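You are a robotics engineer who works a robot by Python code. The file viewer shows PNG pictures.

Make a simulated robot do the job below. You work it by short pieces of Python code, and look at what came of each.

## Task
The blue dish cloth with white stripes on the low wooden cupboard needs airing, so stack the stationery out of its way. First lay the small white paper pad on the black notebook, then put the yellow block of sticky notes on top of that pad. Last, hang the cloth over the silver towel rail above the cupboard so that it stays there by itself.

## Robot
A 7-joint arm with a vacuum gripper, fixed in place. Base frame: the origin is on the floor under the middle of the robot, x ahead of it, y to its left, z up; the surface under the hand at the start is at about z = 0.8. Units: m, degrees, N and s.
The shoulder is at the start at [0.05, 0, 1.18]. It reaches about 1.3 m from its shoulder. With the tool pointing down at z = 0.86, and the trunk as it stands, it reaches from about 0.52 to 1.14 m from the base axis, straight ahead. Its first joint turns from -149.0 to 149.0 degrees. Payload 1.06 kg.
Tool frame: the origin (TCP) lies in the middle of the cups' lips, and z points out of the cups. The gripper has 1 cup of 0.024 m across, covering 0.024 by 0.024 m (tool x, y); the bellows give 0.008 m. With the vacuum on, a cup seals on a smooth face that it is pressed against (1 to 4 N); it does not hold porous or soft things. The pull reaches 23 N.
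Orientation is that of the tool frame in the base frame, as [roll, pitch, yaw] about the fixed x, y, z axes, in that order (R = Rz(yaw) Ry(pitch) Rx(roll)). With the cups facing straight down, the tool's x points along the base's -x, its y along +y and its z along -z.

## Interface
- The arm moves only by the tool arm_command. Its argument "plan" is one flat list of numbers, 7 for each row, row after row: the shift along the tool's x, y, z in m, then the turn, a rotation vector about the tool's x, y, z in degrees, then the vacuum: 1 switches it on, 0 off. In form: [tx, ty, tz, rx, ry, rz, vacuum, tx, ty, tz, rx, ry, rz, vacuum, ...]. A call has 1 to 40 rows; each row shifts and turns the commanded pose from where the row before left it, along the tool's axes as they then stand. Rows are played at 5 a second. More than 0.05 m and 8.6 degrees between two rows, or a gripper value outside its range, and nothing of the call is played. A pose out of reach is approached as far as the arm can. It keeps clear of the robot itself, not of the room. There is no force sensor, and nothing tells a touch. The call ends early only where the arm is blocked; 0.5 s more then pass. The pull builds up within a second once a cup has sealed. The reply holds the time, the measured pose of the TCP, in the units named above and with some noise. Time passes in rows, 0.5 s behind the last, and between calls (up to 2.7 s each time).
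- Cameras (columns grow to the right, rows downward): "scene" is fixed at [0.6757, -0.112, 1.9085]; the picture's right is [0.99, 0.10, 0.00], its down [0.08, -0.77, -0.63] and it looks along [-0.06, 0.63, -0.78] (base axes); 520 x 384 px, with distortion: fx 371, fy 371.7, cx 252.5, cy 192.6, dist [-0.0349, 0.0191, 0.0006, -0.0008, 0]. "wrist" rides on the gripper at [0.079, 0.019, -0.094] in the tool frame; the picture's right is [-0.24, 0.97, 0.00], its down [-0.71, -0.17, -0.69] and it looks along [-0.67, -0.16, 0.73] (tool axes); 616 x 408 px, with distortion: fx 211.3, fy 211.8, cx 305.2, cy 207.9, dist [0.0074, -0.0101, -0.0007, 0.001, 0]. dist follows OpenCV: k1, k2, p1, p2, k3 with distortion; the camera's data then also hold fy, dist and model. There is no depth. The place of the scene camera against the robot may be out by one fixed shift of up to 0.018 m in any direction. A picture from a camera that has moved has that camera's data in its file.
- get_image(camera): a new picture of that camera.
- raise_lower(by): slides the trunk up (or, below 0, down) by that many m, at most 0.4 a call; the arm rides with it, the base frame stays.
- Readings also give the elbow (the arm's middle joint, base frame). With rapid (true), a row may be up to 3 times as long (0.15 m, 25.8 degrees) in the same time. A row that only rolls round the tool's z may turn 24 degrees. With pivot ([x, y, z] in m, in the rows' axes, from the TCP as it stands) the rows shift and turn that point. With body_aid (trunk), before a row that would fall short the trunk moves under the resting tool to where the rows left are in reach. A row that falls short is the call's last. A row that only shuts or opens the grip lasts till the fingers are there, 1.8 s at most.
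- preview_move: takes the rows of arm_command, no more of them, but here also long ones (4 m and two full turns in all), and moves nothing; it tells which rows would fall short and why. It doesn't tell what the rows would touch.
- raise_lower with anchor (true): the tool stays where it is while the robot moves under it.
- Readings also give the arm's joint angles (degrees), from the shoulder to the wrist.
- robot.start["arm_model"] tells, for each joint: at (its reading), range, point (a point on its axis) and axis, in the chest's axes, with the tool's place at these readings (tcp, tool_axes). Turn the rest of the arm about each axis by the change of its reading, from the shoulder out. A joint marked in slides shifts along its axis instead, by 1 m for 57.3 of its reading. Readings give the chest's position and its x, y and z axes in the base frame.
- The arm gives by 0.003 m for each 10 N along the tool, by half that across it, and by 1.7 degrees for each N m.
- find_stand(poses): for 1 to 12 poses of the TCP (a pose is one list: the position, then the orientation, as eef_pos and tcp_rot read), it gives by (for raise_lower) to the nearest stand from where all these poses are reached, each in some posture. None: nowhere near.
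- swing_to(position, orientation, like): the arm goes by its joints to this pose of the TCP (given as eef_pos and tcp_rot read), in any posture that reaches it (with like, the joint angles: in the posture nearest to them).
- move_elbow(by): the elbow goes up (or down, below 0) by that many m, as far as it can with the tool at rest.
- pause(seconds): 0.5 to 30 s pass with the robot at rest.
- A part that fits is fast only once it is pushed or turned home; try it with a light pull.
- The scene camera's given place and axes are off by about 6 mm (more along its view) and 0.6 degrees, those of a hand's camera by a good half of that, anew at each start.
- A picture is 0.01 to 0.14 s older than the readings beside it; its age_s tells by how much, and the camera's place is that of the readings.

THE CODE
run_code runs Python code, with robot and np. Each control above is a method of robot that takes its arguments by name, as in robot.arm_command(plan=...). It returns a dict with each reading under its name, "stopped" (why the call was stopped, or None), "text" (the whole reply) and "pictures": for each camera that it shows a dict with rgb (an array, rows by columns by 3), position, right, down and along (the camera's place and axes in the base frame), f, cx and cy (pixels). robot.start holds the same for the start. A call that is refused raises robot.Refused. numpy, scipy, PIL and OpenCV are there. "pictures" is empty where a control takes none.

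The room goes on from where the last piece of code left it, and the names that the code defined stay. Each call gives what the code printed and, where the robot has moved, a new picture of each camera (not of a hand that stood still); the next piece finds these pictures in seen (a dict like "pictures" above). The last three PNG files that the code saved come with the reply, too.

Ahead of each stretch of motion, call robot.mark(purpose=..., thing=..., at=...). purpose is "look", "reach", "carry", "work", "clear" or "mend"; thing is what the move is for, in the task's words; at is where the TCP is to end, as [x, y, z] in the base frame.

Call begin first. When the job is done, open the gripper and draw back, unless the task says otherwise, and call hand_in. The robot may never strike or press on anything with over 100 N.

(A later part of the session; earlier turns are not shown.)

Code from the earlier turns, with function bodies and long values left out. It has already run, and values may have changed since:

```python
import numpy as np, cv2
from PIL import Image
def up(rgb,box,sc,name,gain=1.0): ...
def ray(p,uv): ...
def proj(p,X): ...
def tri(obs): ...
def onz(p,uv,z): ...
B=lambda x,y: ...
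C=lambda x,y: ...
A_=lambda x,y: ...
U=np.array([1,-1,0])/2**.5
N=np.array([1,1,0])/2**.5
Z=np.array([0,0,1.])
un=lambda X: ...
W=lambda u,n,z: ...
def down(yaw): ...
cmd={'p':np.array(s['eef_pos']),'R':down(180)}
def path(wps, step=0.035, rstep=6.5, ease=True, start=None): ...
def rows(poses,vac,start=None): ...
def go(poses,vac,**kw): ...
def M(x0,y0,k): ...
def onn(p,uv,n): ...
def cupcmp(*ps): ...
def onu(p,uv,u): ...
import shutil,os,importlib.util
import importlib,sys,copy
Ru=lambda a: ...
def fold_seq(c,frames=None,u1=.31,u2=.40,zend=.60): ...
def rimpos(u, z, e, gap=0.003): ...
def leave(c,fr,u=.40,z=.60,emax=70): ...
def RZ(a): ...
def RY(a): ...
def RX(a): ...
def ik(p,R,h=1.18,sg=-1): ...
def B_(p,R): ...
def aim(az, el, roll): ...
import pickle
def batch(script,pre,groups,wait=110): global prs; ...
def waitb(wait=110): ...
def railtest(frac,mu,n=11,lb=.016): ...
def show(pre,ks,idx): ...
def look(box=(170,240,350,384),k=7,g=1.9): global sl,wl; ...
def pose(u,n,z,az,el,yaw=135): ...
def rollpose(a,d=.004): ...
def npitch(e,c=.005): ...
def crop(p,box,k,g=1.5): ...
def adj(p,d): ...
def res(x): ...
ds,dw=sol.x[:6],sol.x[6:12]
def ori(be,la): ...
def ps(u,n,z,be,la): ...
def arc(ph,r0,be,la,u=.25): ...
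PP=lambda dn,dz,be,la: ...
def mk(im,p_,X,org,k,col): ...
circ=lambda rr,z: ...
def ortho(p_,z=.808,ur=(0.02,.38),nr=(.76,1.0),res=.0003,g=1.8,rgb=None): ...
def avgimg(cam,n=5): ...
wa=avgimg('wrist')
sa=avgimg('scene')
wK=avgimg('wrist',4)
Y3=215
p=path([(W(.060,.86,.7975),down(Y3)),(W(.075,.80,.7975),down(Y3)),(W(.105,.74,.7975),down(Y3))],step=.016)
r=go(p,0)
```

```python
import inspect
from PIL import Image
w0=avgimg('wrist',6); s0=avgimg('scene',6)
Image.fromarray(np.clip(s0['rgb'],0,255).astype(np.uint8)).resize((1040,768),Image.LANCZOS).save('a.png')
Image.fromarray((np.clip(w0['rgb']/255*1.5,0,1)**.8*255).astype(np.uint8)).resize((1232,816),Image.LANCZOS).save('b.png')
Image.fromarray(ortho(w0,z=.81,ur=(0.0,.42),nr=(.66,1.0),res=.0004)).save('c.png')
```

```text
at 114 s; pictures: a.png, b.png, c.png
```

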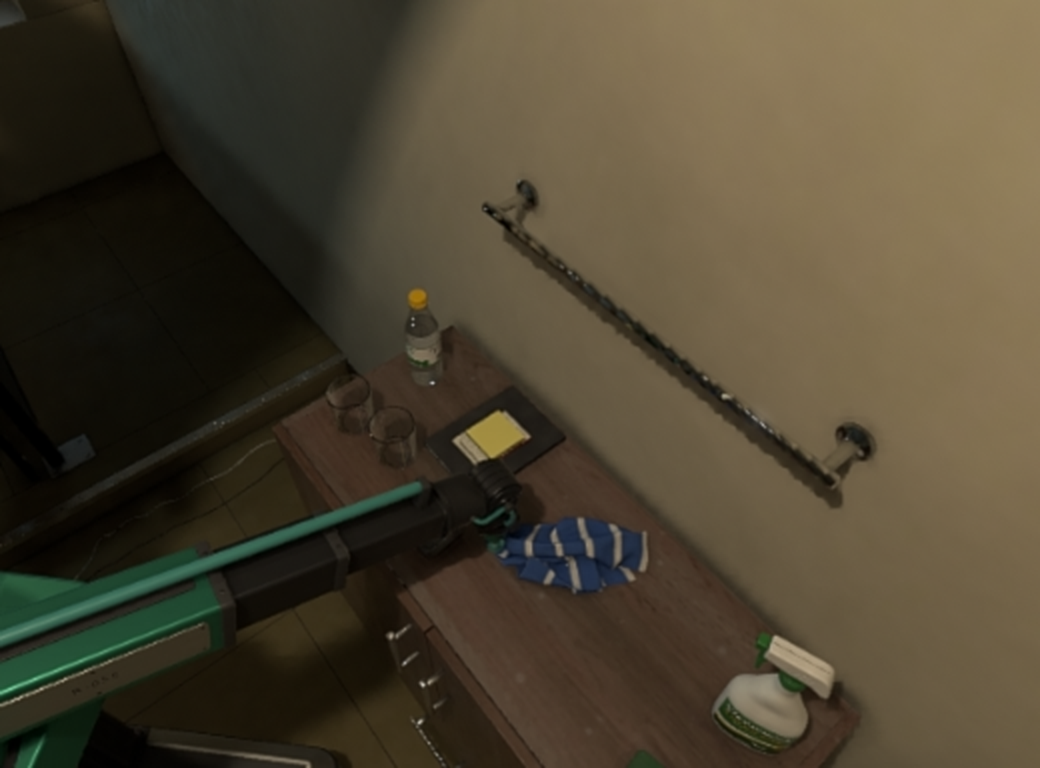

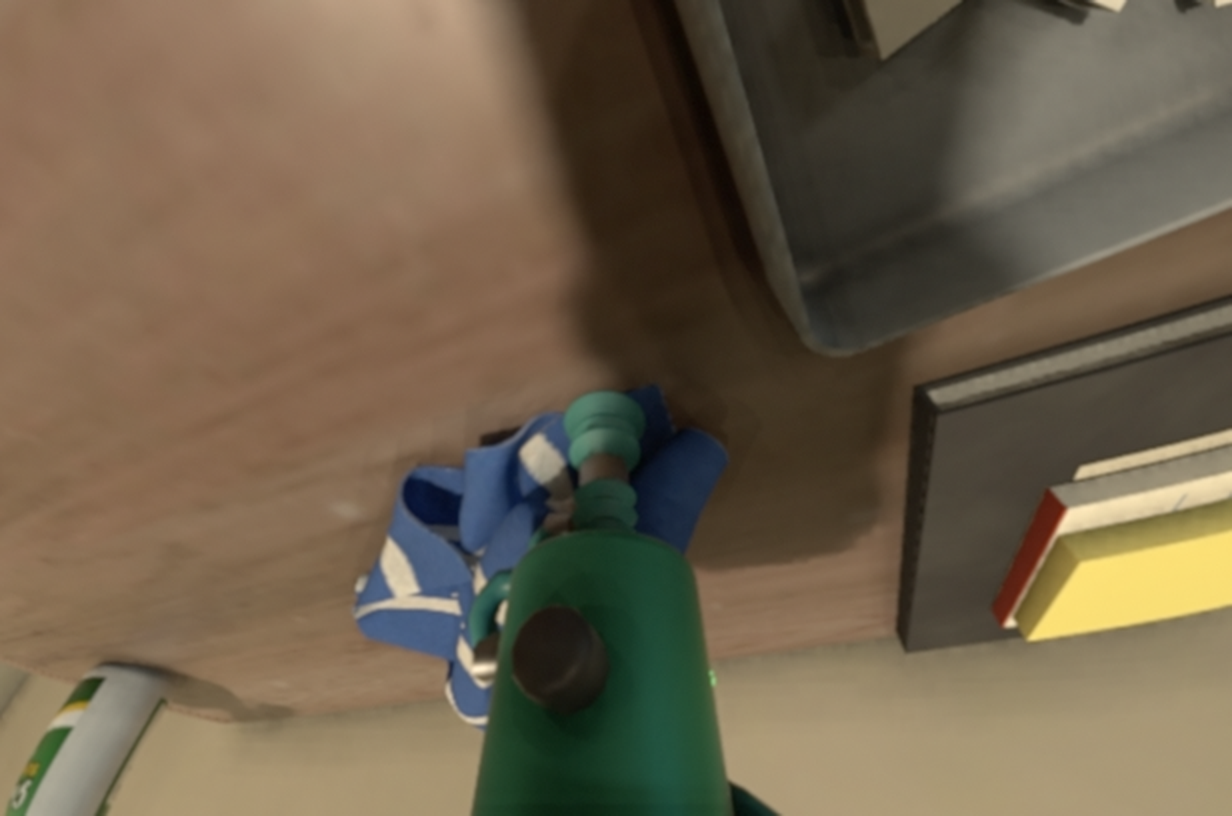

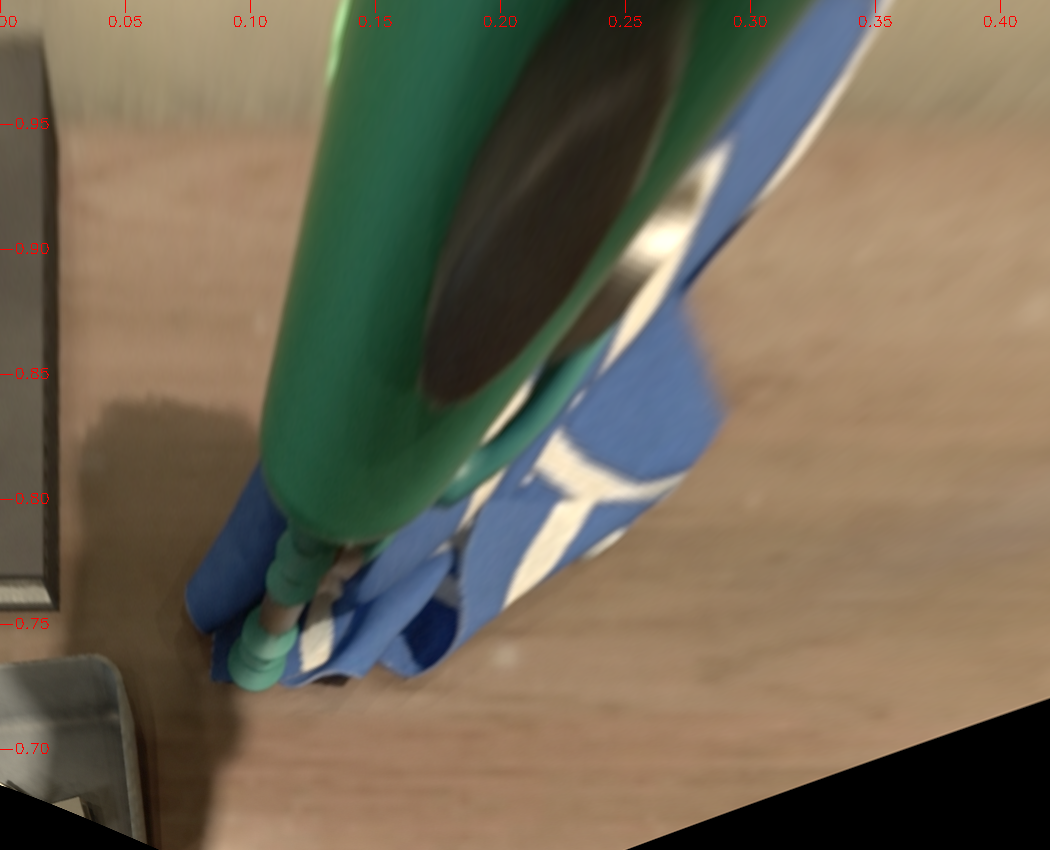

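```python
import time,os,glob
print(os.cpu_count())
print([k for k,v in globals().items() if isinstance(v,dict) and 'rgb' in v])
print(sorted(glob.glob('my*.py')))
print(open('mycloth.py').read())
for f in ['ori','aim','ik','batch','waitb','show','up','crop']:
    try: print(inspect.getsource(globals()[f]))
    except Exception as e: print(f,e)
```

```text
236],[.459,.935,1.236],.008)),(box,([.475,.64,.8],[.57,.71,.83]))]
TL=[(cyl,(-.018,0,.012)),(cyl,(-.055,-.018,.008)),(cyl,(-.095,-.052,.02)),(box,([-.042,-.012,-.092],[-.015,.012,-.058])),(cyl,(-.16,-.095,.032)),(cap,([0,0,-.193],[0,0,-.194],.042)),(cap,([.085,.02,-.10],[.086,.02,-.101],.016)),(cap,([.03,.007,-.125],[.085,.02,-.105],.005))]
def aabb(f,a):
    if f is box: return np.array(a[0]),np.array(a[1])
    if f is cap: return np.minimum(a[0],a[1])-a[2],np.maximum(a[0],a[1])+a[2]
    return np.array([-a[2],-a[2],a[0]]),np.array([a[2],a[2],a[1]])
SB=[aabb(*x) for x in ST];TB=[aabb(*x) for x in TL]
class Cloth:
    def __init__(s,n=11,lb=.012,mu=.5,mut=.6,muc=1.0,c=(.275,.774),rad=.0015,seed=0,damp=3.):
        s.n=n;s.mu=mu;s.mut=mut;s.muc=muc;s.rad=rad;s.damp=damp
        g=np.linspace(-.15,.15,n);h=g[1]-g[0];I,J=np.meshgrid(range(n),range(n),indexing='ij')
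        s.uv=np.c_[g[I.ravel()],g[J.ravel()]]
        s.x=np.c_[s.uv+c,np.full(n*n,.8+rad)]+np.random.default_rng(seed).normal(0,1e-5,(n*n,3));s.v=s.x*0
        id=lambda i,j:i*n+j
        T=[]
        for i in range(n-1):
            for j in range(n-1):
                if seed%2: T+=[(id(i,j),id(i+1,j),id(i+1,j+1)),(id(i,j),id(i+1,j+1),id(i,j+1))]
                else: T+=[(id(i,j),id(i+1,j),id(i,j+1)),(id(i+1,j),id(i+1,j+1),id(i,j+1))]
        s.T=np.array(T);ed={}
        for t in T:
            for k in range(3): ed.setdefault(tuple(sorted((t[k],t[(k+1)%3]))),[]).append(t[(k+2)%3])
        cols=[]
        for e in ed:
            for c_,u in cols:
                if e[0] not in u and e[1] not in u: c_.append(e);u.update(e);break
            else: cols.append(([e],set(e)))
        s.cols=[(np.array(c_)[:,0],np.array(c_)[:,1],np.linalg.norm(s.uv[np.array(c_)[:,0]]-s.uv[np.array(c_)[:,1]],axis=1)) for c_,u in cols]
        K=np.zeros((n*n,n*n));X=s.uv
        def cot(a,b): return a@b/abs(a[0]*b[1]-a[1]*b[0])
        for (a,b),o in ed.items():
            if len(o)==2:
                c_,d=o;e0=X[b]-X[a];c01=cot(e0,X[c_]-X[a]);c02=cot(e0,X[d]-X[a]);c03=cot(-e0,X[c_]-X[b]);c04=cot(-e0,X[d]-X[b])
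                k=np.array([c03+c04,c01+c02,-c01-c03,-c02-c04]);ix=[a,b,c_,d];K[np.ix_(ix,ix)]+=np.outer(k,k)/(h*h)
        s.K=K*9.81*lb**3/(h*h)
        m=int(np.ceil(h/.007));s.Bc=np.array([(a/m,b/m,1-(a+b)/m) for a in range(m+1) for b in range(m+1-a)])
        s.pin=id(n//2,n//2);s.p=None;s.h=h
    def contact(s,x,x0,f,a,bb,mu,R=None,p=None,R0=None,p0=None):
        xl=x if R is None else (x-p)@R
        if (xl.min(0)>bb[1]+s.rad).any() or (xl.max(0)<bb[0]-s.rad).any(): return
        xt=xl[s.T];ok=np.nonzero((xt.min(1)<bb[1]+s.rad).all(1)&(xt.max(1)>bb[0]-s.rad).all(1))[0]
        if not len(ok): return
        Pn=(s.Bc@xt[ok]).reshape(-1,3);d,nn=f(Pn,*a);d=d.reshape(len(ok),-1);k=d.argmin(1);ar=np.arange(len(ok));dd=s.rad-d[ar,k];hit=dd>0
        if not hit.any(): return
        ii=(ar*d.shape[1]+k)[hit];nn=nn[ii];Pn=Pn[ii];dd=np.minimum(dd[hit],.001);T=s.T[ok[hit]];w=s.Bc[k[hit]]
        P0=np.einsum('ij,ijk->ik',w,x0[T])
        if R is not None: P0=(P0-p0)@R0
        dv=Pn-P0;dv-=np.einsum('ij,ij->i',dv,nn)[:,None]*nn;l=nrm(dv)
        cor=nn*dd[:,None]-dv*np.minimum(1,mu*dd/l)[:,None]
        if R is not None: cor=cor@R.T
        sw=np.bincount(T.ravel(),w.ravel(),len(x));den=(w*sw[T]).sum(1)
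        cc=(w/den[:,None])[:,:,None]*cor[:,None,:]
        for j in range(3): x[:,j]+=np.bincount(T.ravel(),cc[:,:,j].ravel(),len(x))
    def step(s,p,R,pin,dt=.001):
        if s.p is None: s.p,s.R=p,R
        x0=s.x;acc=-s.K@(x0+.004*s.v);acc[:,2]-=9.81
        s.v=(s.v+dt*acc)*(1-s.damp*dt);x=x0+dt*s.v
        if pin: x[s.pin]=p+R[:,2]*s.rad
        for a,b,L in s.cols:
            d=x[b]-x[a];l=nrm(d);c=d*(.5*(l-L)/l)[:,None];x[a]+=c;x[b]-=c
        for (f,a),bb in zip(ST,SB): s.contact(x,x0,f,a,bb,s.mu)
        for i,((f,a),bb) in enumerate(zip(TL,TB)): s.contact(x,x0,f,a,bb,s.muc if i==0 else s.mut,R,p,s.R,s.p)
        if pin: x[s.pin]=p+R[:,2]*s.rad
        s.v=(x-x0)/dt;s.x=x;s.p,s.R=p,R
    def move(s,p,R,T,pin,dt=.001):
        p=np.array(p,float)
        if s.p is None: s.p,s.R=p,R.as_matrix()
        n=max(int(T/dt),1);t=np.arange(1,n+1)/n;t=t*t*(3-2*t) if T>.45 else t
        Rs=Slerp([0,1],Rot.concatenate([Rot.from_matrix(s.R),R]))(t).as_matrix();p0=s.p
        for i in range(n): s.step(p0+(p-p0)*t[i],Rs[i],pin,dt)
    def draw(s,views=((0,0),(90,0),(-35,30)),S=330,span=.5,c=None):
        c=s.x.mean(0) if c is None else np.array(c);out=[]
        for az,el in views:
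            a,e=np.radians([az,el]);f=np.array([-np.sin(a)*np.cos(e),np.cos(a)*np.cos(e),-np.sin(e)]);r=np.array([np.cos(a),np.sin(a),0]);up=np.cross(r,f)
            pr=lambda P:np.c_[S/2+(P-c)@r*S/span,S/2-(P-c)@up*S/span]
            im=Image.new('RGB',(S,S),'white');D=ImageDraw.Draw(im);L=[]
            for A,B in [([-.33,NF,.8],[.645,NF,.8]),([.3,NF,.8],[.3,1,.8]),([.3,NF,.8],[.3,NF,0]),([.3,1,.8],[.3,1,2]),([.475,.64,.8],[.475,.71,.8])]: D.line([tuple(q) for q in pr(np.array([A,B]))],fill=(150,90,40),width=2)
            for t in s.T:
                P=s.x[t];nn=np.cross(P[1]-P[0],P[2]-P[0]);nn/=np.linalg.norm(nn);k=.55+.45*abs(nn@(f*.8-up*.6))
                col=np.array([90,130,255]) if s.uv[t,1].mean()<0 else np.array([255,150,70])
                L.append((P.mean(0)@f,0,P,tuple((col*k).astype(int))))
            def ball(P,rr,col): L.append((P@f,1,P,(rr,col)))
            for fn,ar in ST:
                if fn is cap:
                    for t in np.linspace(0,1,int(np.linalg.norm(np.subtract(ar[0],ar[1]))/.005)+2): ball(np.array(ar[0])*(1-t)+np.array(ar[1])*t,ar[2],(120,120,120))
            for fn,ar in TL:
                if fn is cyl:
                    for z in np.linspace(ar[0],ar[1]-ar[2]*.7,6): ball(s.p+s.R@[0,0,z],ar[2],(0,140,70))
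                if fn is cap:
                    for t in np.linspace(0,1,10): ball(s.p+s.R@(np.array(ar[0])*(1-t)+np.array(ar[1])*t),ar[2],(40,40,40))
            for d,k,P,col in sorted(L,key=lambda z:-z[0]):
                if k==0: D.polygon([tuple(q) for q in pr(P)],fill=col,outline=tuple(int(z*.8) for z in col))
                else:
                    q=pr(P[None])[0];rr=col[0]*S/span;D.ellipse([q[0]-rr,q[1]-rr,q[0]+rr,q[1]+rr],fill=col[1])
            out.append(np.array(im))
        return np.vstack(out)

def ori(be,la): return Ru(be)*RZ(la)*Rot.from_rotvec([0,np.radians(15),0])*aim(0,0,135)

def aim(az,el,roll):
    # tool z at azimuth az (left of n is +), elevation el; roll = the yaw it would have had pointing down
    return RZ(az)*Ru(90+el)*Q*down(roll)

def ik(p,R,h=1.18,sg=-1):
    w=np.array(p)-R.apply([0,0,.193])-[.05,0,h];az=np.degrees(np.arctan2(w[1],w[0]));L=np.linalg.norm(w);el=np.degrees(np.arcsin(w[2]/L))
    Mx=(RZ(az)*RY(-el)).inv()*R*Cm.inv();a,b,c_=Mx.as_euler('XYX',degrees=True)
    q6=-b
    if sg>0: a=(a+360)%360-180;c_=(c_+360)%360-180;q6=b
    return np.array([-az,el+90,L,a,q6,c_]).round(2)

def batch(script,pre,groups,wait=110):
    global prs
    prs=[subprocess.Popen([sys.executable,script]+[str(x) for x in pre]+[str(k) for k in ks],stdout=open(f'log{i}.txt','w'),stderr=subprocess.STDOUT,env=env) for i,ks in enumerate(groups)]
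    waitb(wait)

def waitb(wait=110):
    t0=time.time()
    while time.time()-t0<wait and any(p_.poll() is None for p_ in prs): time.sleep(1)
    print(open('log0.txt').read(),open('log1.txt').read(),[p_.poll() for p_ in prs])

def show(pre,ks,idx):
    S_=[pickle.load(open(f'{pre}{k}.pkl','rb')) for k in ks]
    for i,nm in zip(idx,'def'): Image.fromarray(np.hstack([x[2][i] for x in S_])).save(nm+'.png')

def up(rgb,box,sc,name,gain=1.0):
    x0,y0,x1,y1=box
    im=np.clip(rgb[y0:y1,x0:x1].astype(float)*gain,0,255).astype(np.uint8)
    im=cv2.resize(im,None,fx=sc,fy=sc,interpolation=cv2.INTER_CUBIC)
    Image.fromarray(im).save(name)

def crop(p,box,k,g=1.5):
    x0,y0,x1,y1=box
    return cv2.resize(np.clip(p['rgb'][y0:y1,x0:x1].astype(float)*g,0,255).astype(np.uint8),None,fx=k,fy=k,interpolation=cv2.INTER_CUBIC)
at 114 s; pictures: none, as the robot has not moved
```

```python
print(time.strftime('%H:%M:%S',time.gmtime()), os.cpu_count())
for k,v in list(globals().items()):
    if isinstance(v,dict) and 'rgb' in v: print(k,np.asarray(v['rgb']).shape[:2],np.round(un(np.array(v['position'])),3),end=' | ')
print()
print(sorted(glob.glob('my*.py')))
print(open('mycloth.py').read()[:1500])
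import shutil
print([ (x,shutil.which(x)) for x in ['gcc','cc','clang','tcc']])
import importlib.util
print([(m,importlib.util.find_spec(m) is not None) for m in ['numba','cffi','Cython']])
```

```text
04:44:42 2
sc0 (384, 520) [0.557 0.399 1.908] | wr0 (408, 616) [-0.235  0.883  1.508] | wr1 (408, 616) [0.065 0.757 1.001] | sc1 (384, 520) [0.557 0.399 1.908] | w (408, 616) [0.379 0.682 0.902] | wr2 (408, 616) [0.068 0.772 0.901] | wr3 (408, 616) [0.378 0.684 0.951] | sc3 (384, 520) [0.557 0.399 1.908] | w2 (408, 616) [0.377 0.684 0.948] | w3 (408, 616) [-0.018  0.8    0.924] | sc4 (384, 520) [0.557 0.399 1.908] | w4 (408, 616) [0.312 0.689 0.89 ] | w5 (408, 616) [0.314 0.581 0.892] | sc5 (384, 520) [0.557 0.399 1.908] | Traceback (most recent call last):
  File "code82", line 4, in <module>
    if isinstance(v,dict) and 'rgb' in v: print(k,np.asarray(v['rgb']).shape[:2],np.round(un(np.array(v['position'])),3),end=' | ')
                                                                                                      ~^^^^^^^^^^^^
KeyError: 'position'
at 114 s; pictures: none, as the robot has not moved
```

```python
for k,v in list(globals().items()):
    if isinstance(v,dict) and 'rgb' in v and 'position' in v: print(k,np.asarray(v['rgb']).shape[0],np.round(un(np.array(v['position'])),2),end=' | ')
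print()
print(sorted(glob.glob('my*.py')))
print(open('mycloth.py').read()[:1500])
import shutil
print([ (x,shutil.which(x)) for x in ['gcc','cc','clang','tcc']])
import importlib.util
print([(m,importlib.util.find_spec(m) is not None) for m in ['numba','cffi','Cython']])
```

```text
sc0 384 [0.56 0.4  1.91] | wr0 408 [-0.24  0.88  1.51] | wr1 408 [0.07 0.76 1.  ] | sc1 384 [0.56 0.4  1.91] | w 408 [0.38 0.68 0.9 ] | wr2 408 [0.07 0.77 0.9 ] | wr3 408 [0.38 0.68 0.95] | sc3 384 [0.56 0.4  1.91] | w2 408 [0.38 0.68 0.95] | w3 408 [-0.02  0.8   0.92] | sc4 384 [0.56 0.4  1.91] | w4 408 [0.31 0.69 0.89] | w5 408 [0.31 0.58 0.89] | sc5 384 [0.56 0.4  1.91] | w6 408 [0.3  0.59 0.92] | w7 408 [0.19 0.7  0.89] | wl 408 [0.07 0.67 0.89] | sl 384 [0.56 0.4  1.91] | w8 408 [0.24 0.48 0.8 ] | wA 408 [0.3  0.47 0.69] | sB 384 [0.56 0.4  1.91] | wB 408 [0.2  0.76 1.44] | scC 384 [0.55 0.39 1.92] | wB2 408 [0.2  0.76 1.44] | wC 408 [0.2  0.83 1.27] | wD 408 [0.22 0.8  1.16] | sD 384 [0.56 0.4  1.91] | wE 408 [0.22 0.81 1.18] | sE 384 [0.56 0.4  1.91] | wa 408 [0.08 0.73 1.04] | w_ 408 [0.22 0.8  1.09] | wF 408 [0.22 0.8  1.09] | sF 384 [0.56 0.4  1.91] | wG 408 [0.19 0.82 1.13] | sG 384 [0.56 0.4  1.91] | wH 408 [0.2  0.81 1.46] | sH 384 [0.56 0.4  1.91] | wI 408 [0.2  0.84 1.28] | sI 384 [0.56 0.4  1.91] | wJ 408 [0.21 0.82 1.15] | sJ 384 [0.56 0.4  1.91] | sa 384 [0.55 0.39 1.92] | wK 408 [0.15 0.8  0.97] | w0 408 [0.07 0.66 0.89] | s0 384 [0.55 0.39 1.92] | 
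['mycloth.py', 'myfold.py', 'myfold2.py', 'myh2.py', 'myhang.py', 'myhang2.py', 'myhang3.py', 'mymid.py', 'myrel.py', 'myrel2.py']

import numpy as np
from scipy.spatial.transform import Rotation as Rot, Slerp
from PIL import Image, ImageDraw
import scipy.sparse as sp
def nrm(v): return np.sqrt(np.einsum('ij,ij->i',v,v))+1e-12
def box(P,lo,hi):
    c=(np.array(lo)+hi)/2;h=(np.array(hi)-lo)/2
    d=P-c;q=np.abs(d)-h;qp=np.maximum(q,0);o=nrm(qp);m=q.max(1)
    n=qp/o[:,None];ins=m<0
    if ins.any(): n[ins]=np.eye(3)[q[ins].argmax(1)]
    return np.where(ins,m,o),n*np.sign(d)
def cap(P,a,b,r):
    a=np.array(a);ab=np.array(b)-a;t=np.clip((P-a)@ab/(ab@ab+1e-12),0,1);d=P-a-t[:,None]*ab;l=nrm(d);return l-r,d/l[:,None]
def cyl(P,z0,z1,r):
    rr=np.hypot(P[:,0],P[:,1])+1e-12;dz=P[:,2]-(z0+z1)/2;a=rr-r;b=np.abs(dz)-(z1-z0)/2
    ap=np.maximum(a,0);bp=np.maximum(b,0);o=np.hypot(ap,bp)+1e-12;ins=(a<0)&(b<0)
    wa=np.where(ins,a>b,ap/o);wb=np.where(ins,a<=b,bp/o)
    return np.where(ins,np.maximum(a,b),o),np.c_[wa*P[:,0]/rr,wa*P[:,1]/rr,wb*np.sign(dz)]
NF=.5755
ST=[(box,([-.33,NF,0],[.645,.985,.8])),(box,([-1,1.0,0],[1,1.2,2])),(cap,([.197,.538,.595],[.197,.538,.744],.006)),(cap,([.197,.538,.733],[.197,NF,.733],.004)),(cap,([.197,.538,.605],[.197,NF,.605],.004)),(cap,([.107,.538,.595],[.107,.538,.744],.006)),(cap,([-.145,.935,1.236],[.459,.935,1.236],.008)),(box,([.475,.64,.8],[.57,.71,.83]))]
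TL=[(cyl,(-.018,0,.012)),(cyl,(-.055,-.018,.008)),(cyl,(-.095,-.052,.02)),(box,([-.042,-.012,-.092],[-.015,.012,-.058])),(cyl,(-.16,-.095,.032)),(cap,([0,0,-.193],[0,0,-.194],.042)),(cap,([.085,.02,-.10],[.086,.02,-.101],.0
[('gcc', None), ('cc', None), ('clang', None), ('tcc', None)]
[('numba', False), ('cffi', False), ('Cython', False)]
at 114 s; pictures: none, as the robot has not moved
```

```python
def lab(im,t):
    im=np.ascontiguousarray(im);cv2.putText(im,t,(5,20),0,.7,(255,0,0),2);return im
ks=['w5','w8','wA','wB','wC','wD','wE','wH','wI']
ims=[lab(crop(globals()[k],(0,0,616,408),1,1.5),k) for k in ks]
Image.fromarray(np.vstack([np.hstack(ims[i:i+3]) for i in (0,3,6)])).save('a.png')
ks=['sB','sD','sE','sF','sH','sI','sJ','sG']
ims=[lab(crop(globals()[k],(230,70,400,260),3,1.6),k) for k in ks]
Image.fromarray(np.vstack([np.hstack(ims[i:i+4]) for i in (0,4)])).save('b.png')
ks=['wF','wG','wJ','wK']
ims=[lab(crop(globals()[k],(0,0,616,408),1.3,1.5),k) for k in ks]
Image.fromarray(np.vstack([np.hstack(ims[i:i+2]) for i in (0,2)])).save('c.png')
```

```text
at 114 s; pictures: a.png, c.png
```

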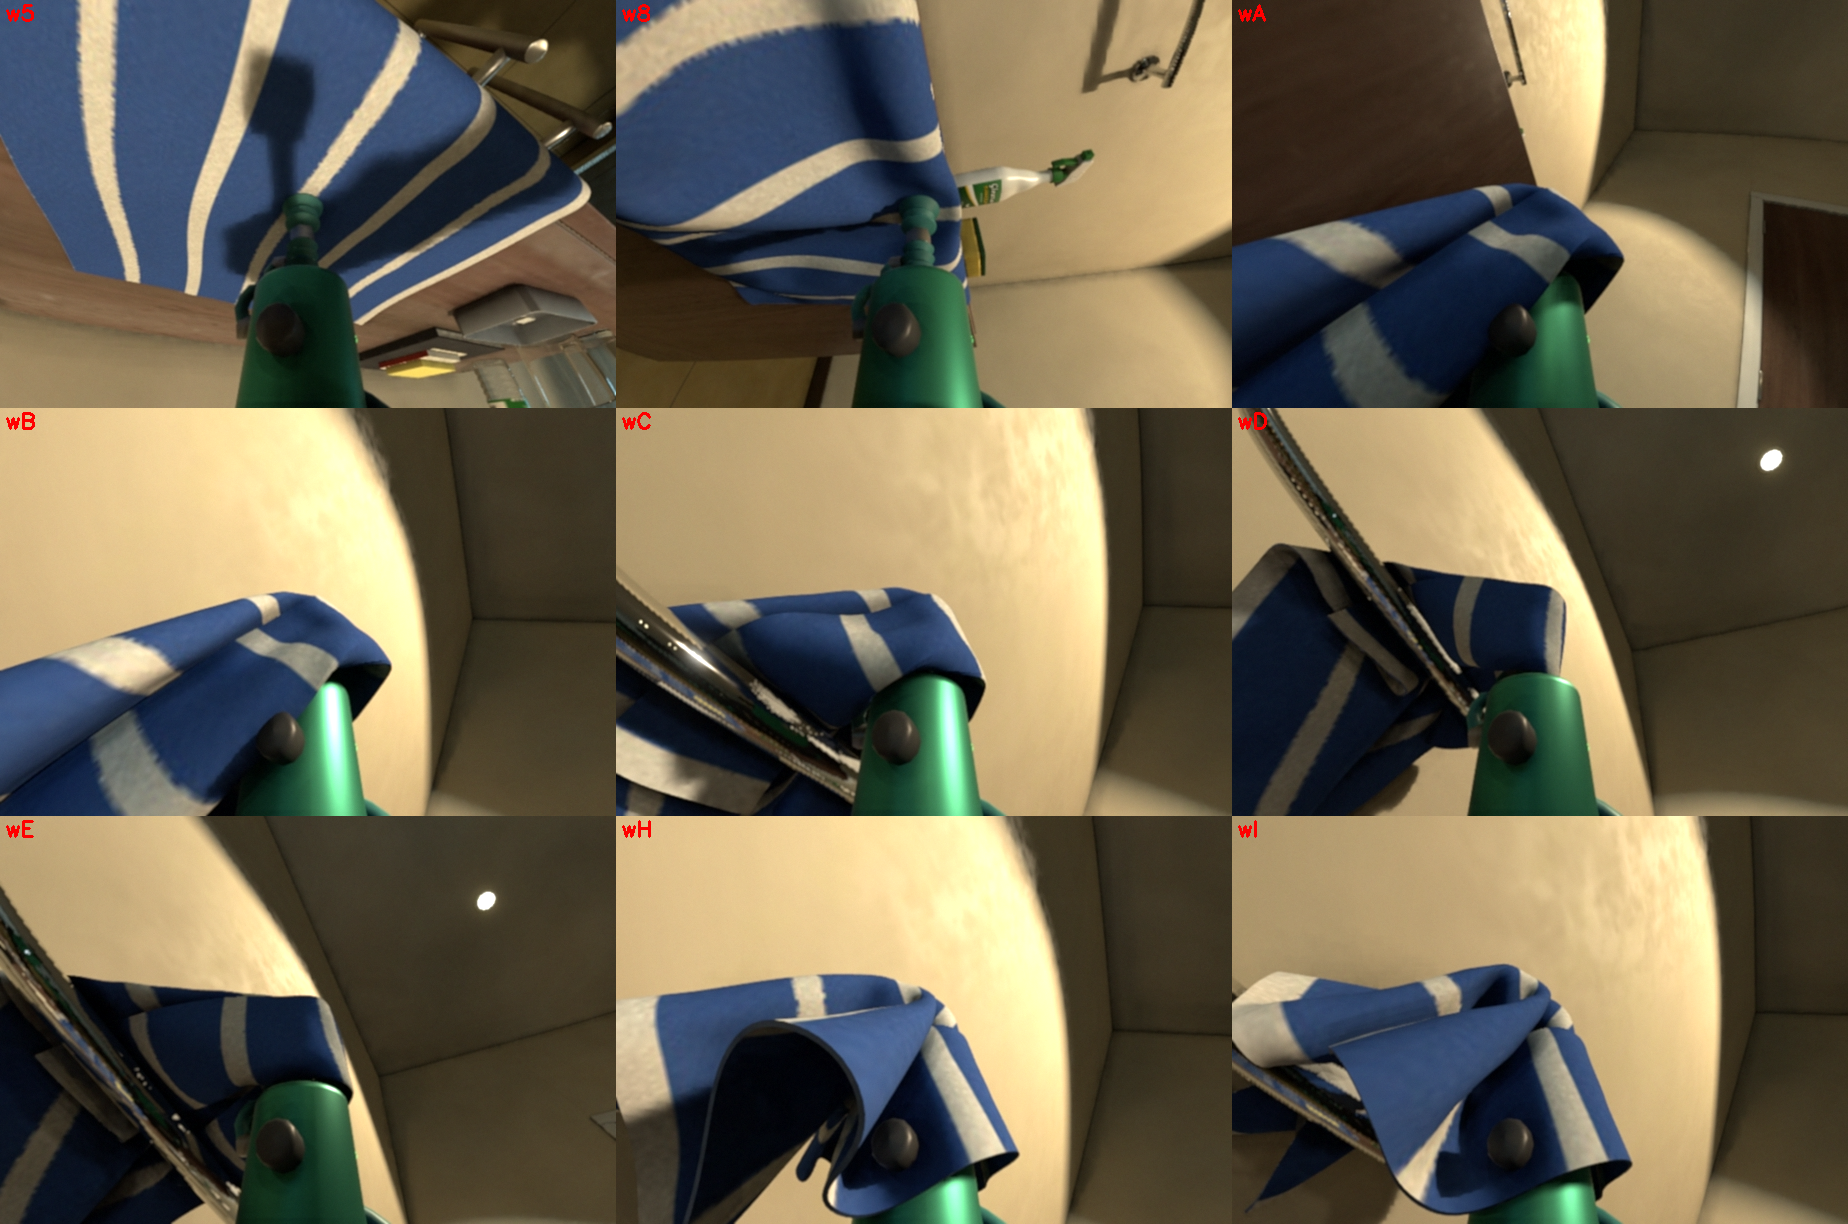

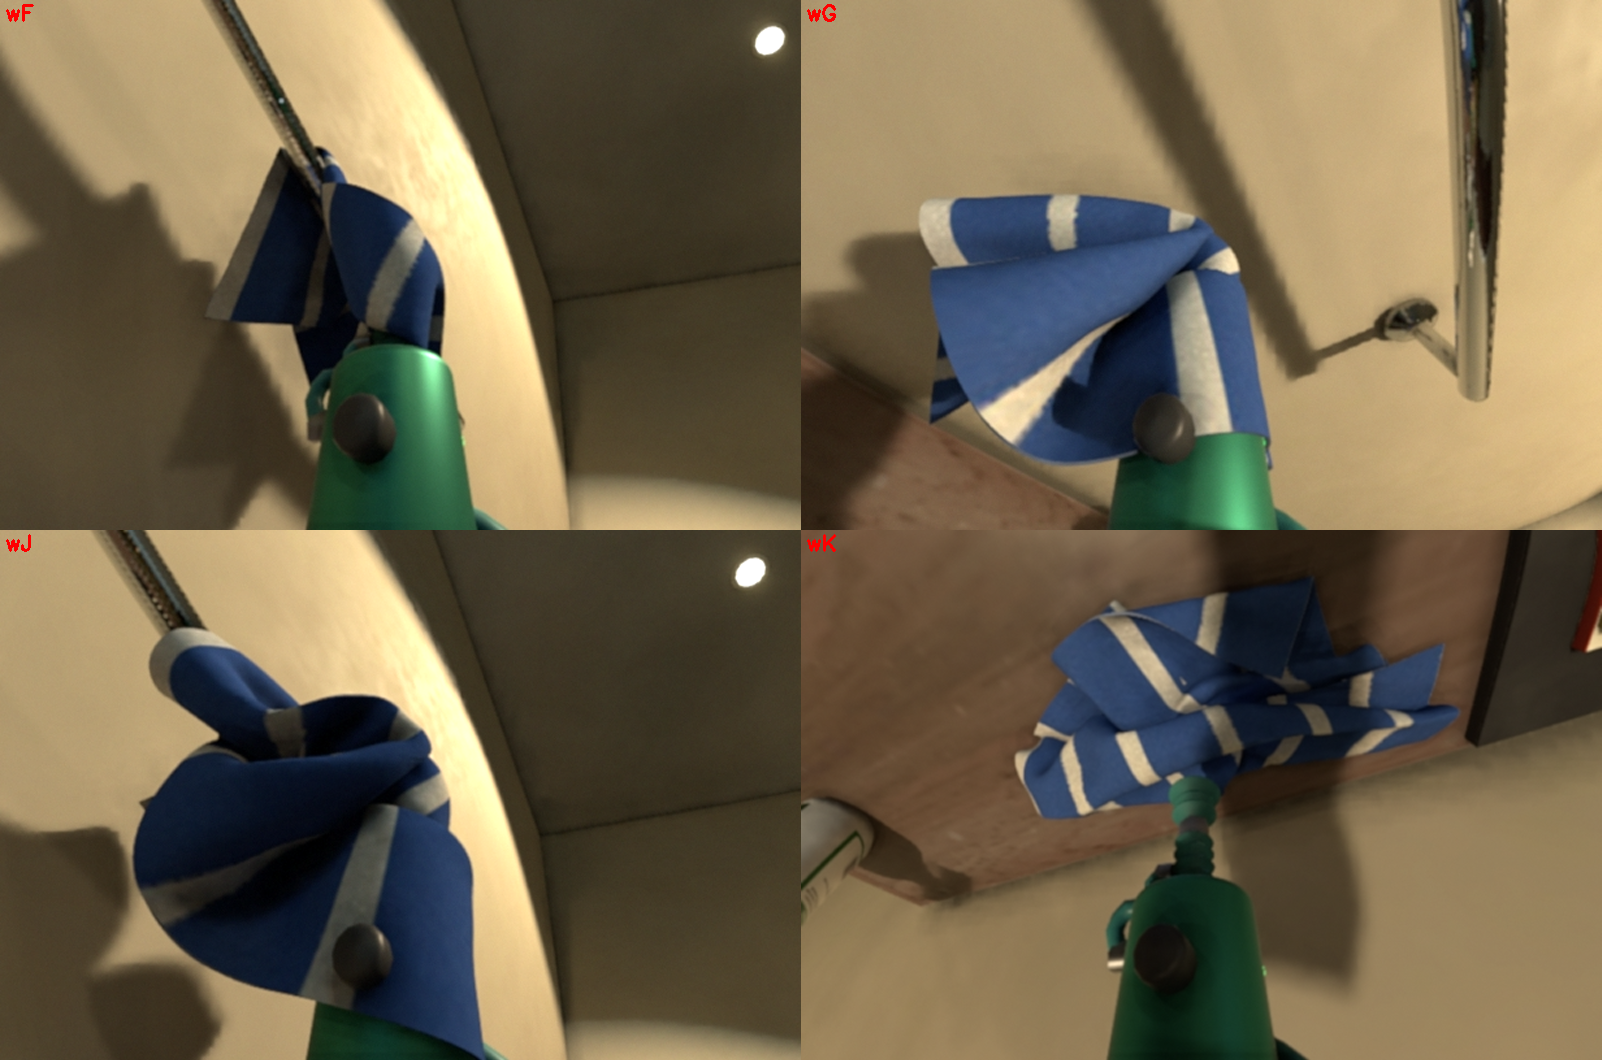

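```python
ks=['sB','sH','sG','sF']
ims=[lab(crop(globals()[k],(230,70,400,270),2,1.6),k) for k in ks]
Image.fromarray(np.hstack(ims)).save('a.png')
Image.fromarray(ortho(s0,z=.815,ur=(0.0,.42),nr=(.66,1.0),res=.0005,g=2.0)).save('b.png')
Image.fromarray(ortho(adj(wK,dw),z=.815,ur=(0.0,.42),nr=(.72,1.02),res=.0004,g=2.0)).save('c.png')
```

```text
at 114 s; pictures: a.png, b.png, c.png
```

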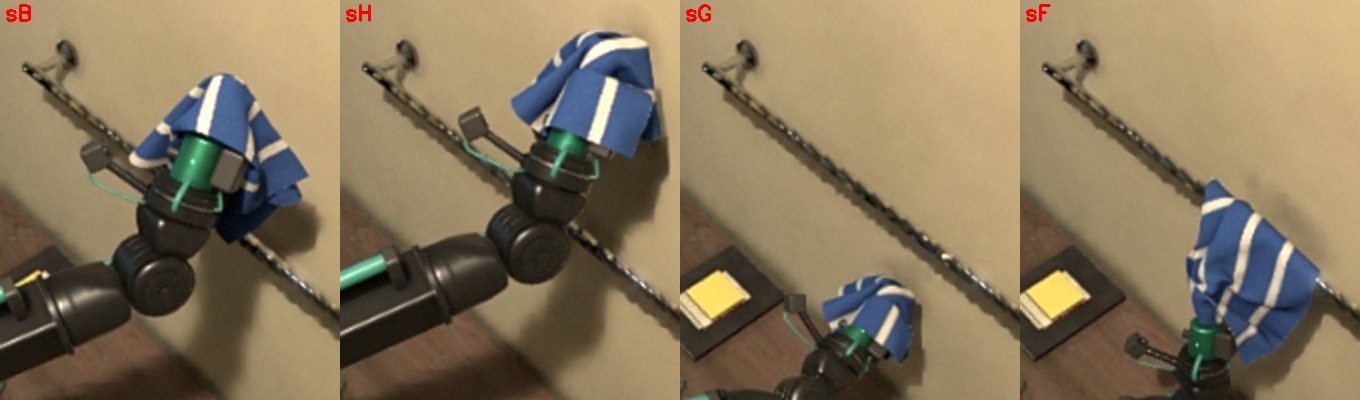

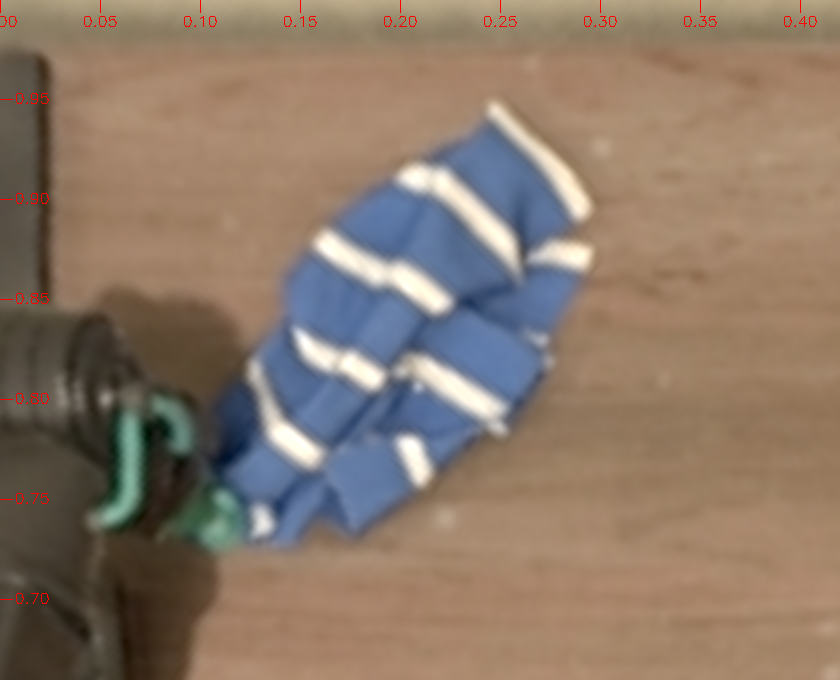

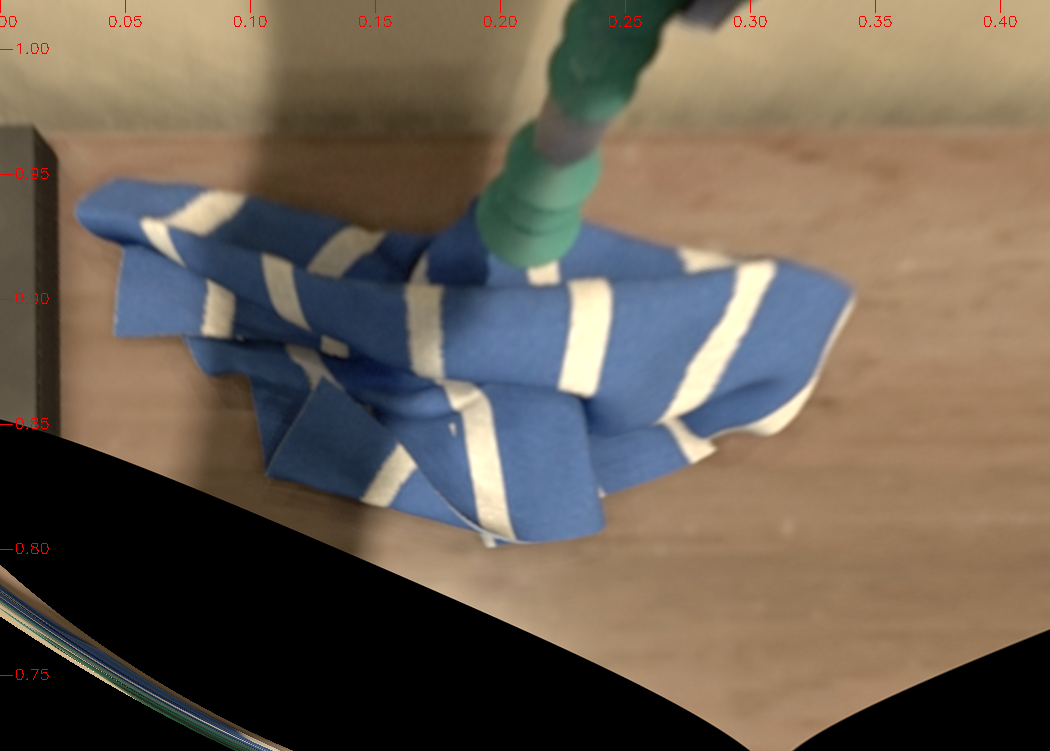

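```python
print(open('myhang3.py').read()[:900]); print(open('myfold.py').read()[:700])
open('myside.py','w').write('''
from myhang3 import *
RN,RZ_=.935,1.236
def side(el,az=78): return Rot.from_rotvec([0,np.radians(el),0])*aim(az,0,135)
def frac(c): return round(float((c.x[:,1]>RN).mean()),2) if c.x[:,2].mean()>1.12 else ('tool' if np.linalg.norm(c.x.mean(0)-c.p)<.15 else 'fell')
def sidehang(c,dn=0.,S=200):
    fs=[];fr=[]
    def rec(): fs.append(frac(c));fr.append(c.draw(S=S,span=.5,c=(.22,.92,1.27)))
    c.move([.15,RN+dn,1.54],side(40),1.3,False);c.move([.15,RN+dn,1.52],side(38),.5,False);rec()
    c.move([.17,RN+dn,1.44],side(25),.6,False);rec()
    c.move([.20,RN+dn,1.35],side(10),.6,False);rec()
    c.move([.22,RN+dn,1.28],side(-12),.6,False);rec()
    c.move([.24,RN+dn,1.265],side(-70),1.4,False);rec()
    c.move([.27,RN+dn-.01,1.38],side(-75),.9,False);c.move([.27,RN-.03,1.42],side(-75),.6,False);rec()
    return fs,fr
if __name__=='__main__':
  for k in map(int,sys.argv[2:]):
    par,c,_=pickle.load(open(f'st{k}.pkl','rb'));c.mu=.35
    d=np.linalg.norm(c.x-c.p,axis=1);uv=c.uv[np.argsort(d)[:3]].mean(0).round(3)
    if d.min()>.05: print(k,'lost');continue
    fs,fr=sidehang(c,float(sys.argv[1]))
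    pickle.dump((par,c,fr),open(f'sd{k}.pkl','wb'));print(k,par['n'],par['lb'],par['mut'],uv,fs,flush=True)
''')
batch('myside.py',[0.003],[[200,202,204,205,0,1,2],[211,214,300,307,101,102,104]],wait=100)
```

```text
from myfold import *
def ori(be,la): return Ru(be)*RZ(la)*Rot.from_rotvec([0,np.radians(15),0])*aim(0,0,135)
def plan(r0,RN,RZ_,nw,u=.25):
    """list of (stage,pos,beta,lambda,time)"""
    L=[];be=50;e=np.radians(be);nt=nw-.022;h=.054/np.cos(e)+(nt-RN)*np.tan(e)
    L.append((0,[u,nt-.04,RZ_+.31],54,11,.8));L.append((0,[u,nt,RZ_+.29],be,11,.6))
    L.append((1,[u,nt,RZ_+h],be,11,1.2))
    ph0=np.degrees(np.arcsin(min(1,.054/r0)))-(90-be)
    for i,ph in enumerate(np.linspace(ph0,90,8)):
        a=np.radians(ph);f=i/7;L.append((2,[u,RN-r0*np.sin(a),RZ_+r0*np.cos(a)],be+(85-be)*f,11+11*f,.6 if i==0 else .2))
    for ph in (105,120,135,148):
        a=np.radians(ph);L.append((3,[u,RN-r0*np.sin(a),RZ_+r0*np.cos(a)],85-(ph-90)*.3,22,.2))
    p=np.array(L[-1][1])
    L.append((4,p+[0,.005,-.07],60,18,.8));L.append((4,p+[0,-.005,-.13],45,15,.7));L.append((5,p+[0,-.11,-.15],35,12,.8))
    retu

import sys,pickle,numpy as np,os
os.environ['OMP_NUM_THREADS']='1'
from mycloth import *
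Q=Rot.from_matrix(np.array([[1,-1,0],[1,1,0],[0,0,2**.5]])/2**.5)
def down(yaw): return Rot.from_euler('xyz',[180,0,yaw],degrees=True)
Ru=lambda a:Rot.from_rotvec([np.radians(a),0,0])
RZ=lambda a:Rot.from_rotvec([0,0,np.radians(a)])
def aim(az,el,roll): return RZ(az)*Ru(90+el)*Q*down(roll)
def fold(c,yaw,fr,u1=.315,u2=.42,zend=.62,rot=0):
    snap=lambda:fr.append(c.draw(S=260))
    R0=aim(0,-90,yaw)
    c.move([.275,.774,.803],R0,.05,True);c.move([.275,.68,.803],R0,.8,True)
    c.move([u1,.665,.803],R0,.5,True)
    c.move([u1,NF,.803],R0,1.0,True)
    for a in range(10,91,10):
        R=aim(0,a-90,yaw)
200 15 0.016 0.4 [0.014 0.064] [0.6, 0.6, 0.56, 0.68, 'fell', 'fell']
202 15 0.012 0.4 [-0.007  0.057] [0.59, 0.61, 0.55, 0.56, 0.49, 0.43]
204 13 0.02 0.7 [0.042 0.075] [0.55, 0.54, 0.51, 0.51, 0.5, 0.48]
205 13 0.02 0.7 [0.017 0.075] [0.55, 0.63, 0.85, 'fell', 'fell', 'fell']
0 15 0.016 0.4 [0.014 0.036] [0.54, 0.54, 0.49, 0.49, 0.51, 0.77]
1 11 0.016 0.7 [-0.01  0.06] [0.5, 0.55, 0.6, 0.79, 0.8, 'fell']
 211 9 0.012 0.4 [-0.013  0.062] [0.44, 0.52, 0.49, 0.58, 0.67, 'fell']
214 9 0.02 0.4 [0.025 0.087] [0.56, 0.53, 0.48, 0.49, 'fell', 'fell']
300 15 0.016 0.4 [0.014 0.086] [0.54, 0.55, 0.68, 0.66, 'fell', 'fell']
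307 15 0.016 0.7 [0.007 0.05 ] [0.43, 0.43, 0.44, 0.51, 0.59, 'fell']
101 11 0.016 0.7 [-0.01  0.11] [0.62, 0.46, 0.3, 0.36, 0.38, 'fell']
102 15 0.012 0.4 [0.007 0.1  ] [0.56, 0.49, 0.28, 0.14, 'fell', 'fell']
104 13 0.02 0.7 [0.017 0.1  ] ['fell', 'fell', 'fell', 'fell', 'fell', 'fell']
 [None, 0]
at 114 s; pictures: none, as the robot has not moved
```

```python
waitb(30)
def showseq(name,out):
    par,c,fr=pickle.load(open(name,'rb'));Image.fromarray(np.hstack(fr)).save(out)
showseq('sd200.pkl','d.png');showseq('sd307.pkl','e.png');showseq('sd214.pkl','f.png')
```

```text
200 15 0.016 0.4 [0.014 0.064] [0.6, 0.6, 0.56, 0.68, 'fell', 'fell']
202 15 0.012 0.4 [-0.007  0.057] [0.59, 0.61, 0.55, 0.56, 0.49, 0.43]
204 13 0.02 0.7 [0.042 0.075] [0.55, 0.54, 0.51, 0.51, 0.5, 0.48]
205 13 0.02 0.7 [0.017 0.075] [0.55, 0.63, 0.85, 'fell', 'fell', 'fell']
0 15 0.016 0.4 [0.014 0.036] [0.54, 0.54, 0.49, 0.49, 0.51, 0.77]
1 11 0.016 0.7 [-0.01  0.06] [0.5, 0.55, 0.6, 0.79, 0.8, 'fell']
2 15 0.012 0.4 [0.014 0.043] [0.49, 0.47, 0.4, 0.46, 0.33, 'fell']
 211 9 0.012 0.4 [-0.013  0.062] [0.44, 0.52, 0.49, 0.58, 0.67, 'fell']
214 9 0.02 0.4 [0.025 0.087] [0.56, 0.53, 0.48, 0.49, 'fell', 'fell']
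300 15 0.016 0.4 [0.014 0.086] [0.54, 0.55, 0.68, 0.66, 'fell', 'fell']
307 15 0.016 0.7 [0.007 0.05 ] [0.43, 0.43, 0.44, 0.51, 0.59, 'fell']
101 11 0.016 0.7 [-0.01  0.11] [0.62, 0.46, 0.3, 0.36, 0.38, 'fell']
102 15 0.012 0.4 [0.007 0.1  ] [0.56, 0.49, 0.28, 0.14, 'fell', 'fell']
104 13 0.02 0.7 [0.017 0.1  ] ['fell', 'fell', 'fell', 'fell', 'fell', 'fell']
 [0, 0]
at 114 s; pictures: d.png, e.png, f.png
```

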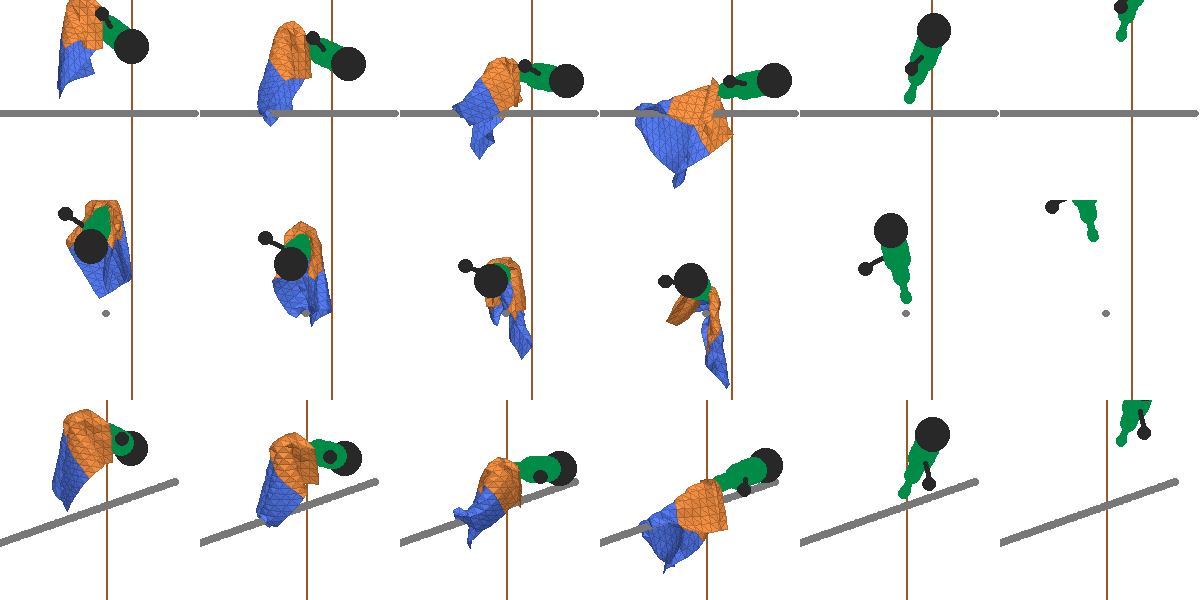

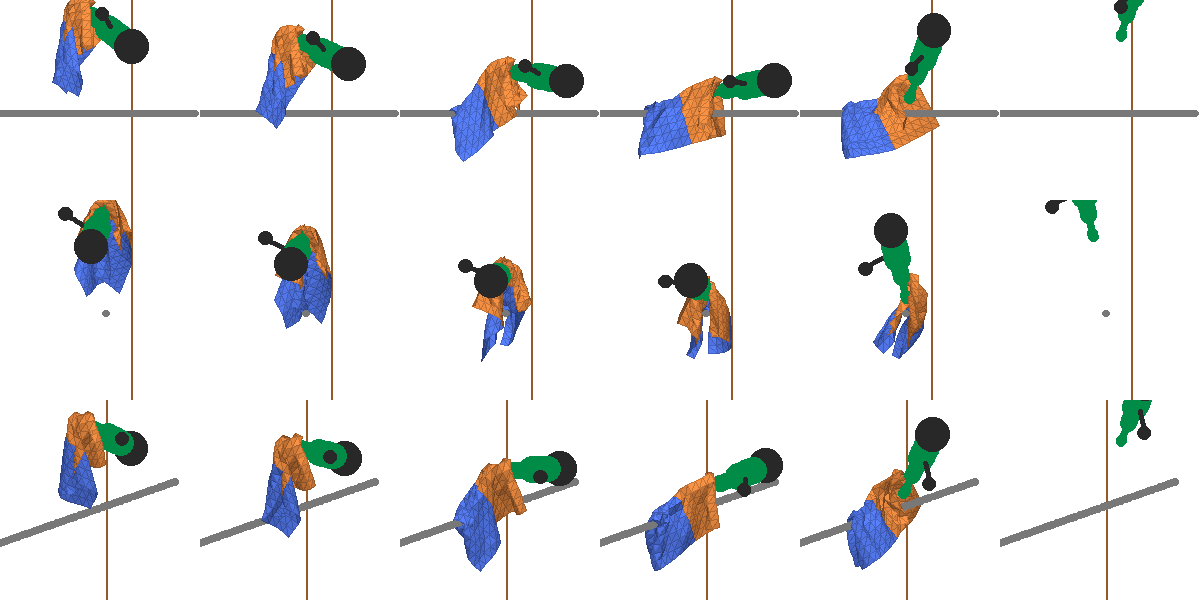

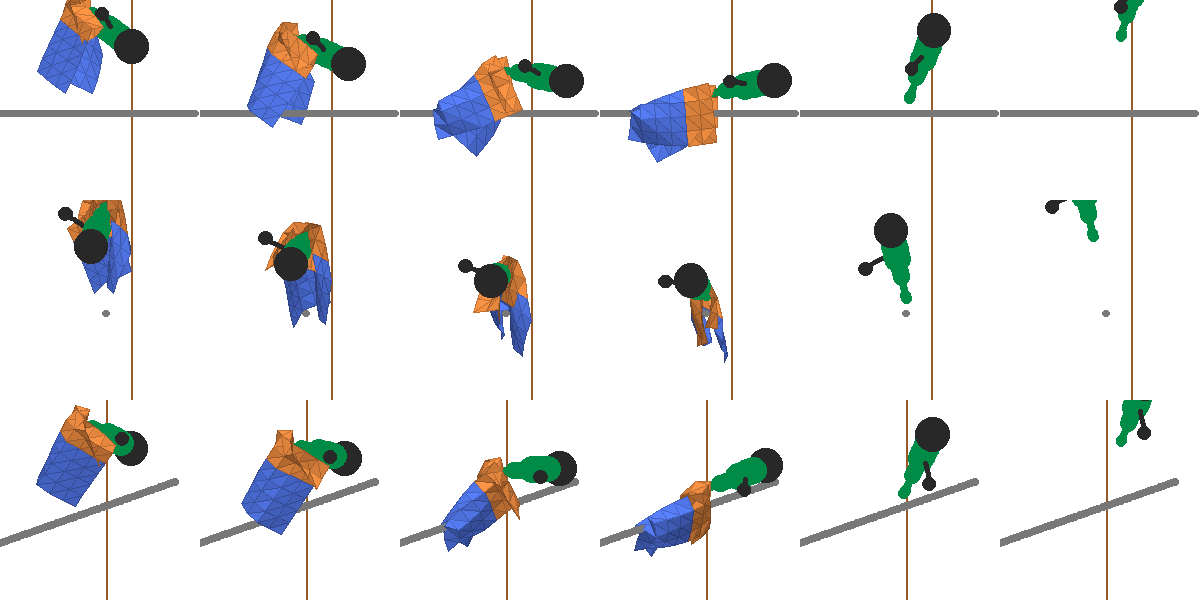

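```python
open('mywin.py','w').write('''
from myside import *
for n,lb in [(9,.02),(11,.016),(15,.016)]:
  for mu in map(float,sys.argv[1:]):
    out=[]
    for off in (0.004,.015,.03,.045,.06):
        c=Cloth(n=n,lb=lb,mu=mu,damp=3.)
        s=c.uv[:,0]+off;r=.0105;a=np.clip(s/r,-np.pi/2,np.pi/2);rest=s-a*r
        h=.3/(n-1);r2=max(r,h*.6);a=np.clip(s/r2,-np.pi/2,np.pi/2);rest=np.abs(s-a*r2)
        c.x=np.c_[.2+c.uv[:,1],RN+r2*np.sin(a),RZ_+r2*np.cos(a)-rest];c.v*=0
        c.move([.2,.5,1.5],side(0),2.0,False);out.append((round(.5+off/.3,2),frac(c)))
    print(n,lb,mu,out,flush=True)
''')
batch('mywin.py',[],[[.35],[.55]],wait=100)
```

```text
9 0.02 0.35 [(0.51, 0.47), (0.55, 0.46), (0.6, 0.67), (0.65, 0.67), (0.7, 'fell')]
11 0.016 0.35 [(0.51, 0.52), (0.55, 0.64), (0.6, 0.64), (0.65, 'fell'), (0.7, 'fell')]
15 0.016 0.35 [(0.51, 0.53), (0.55, 0.6), (0.6, 'fell'), (0.65, 'fell'), (0.7, 'fell')]
 9 0.02 0.55 [(0.51, 0.46), (0.55, 0.47), (0.6, 0.67), (0.65, 0.67), (0.7, 'fell')]
11 0.016 0.55 [(0.51, 0.55), (0.55, 0.57), (0.6, 0.64), (0.65, 'fell'), (0.7, 0.73)]
15 0.016 0.55 [(0.51, 0.53), (0.55, 0.6), (0.6, 0.6), (0.65, 'fell'), (0.7, 'fell')]
 [0, 0]
at 114 s; pictures: none, as the robot has not moved
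```

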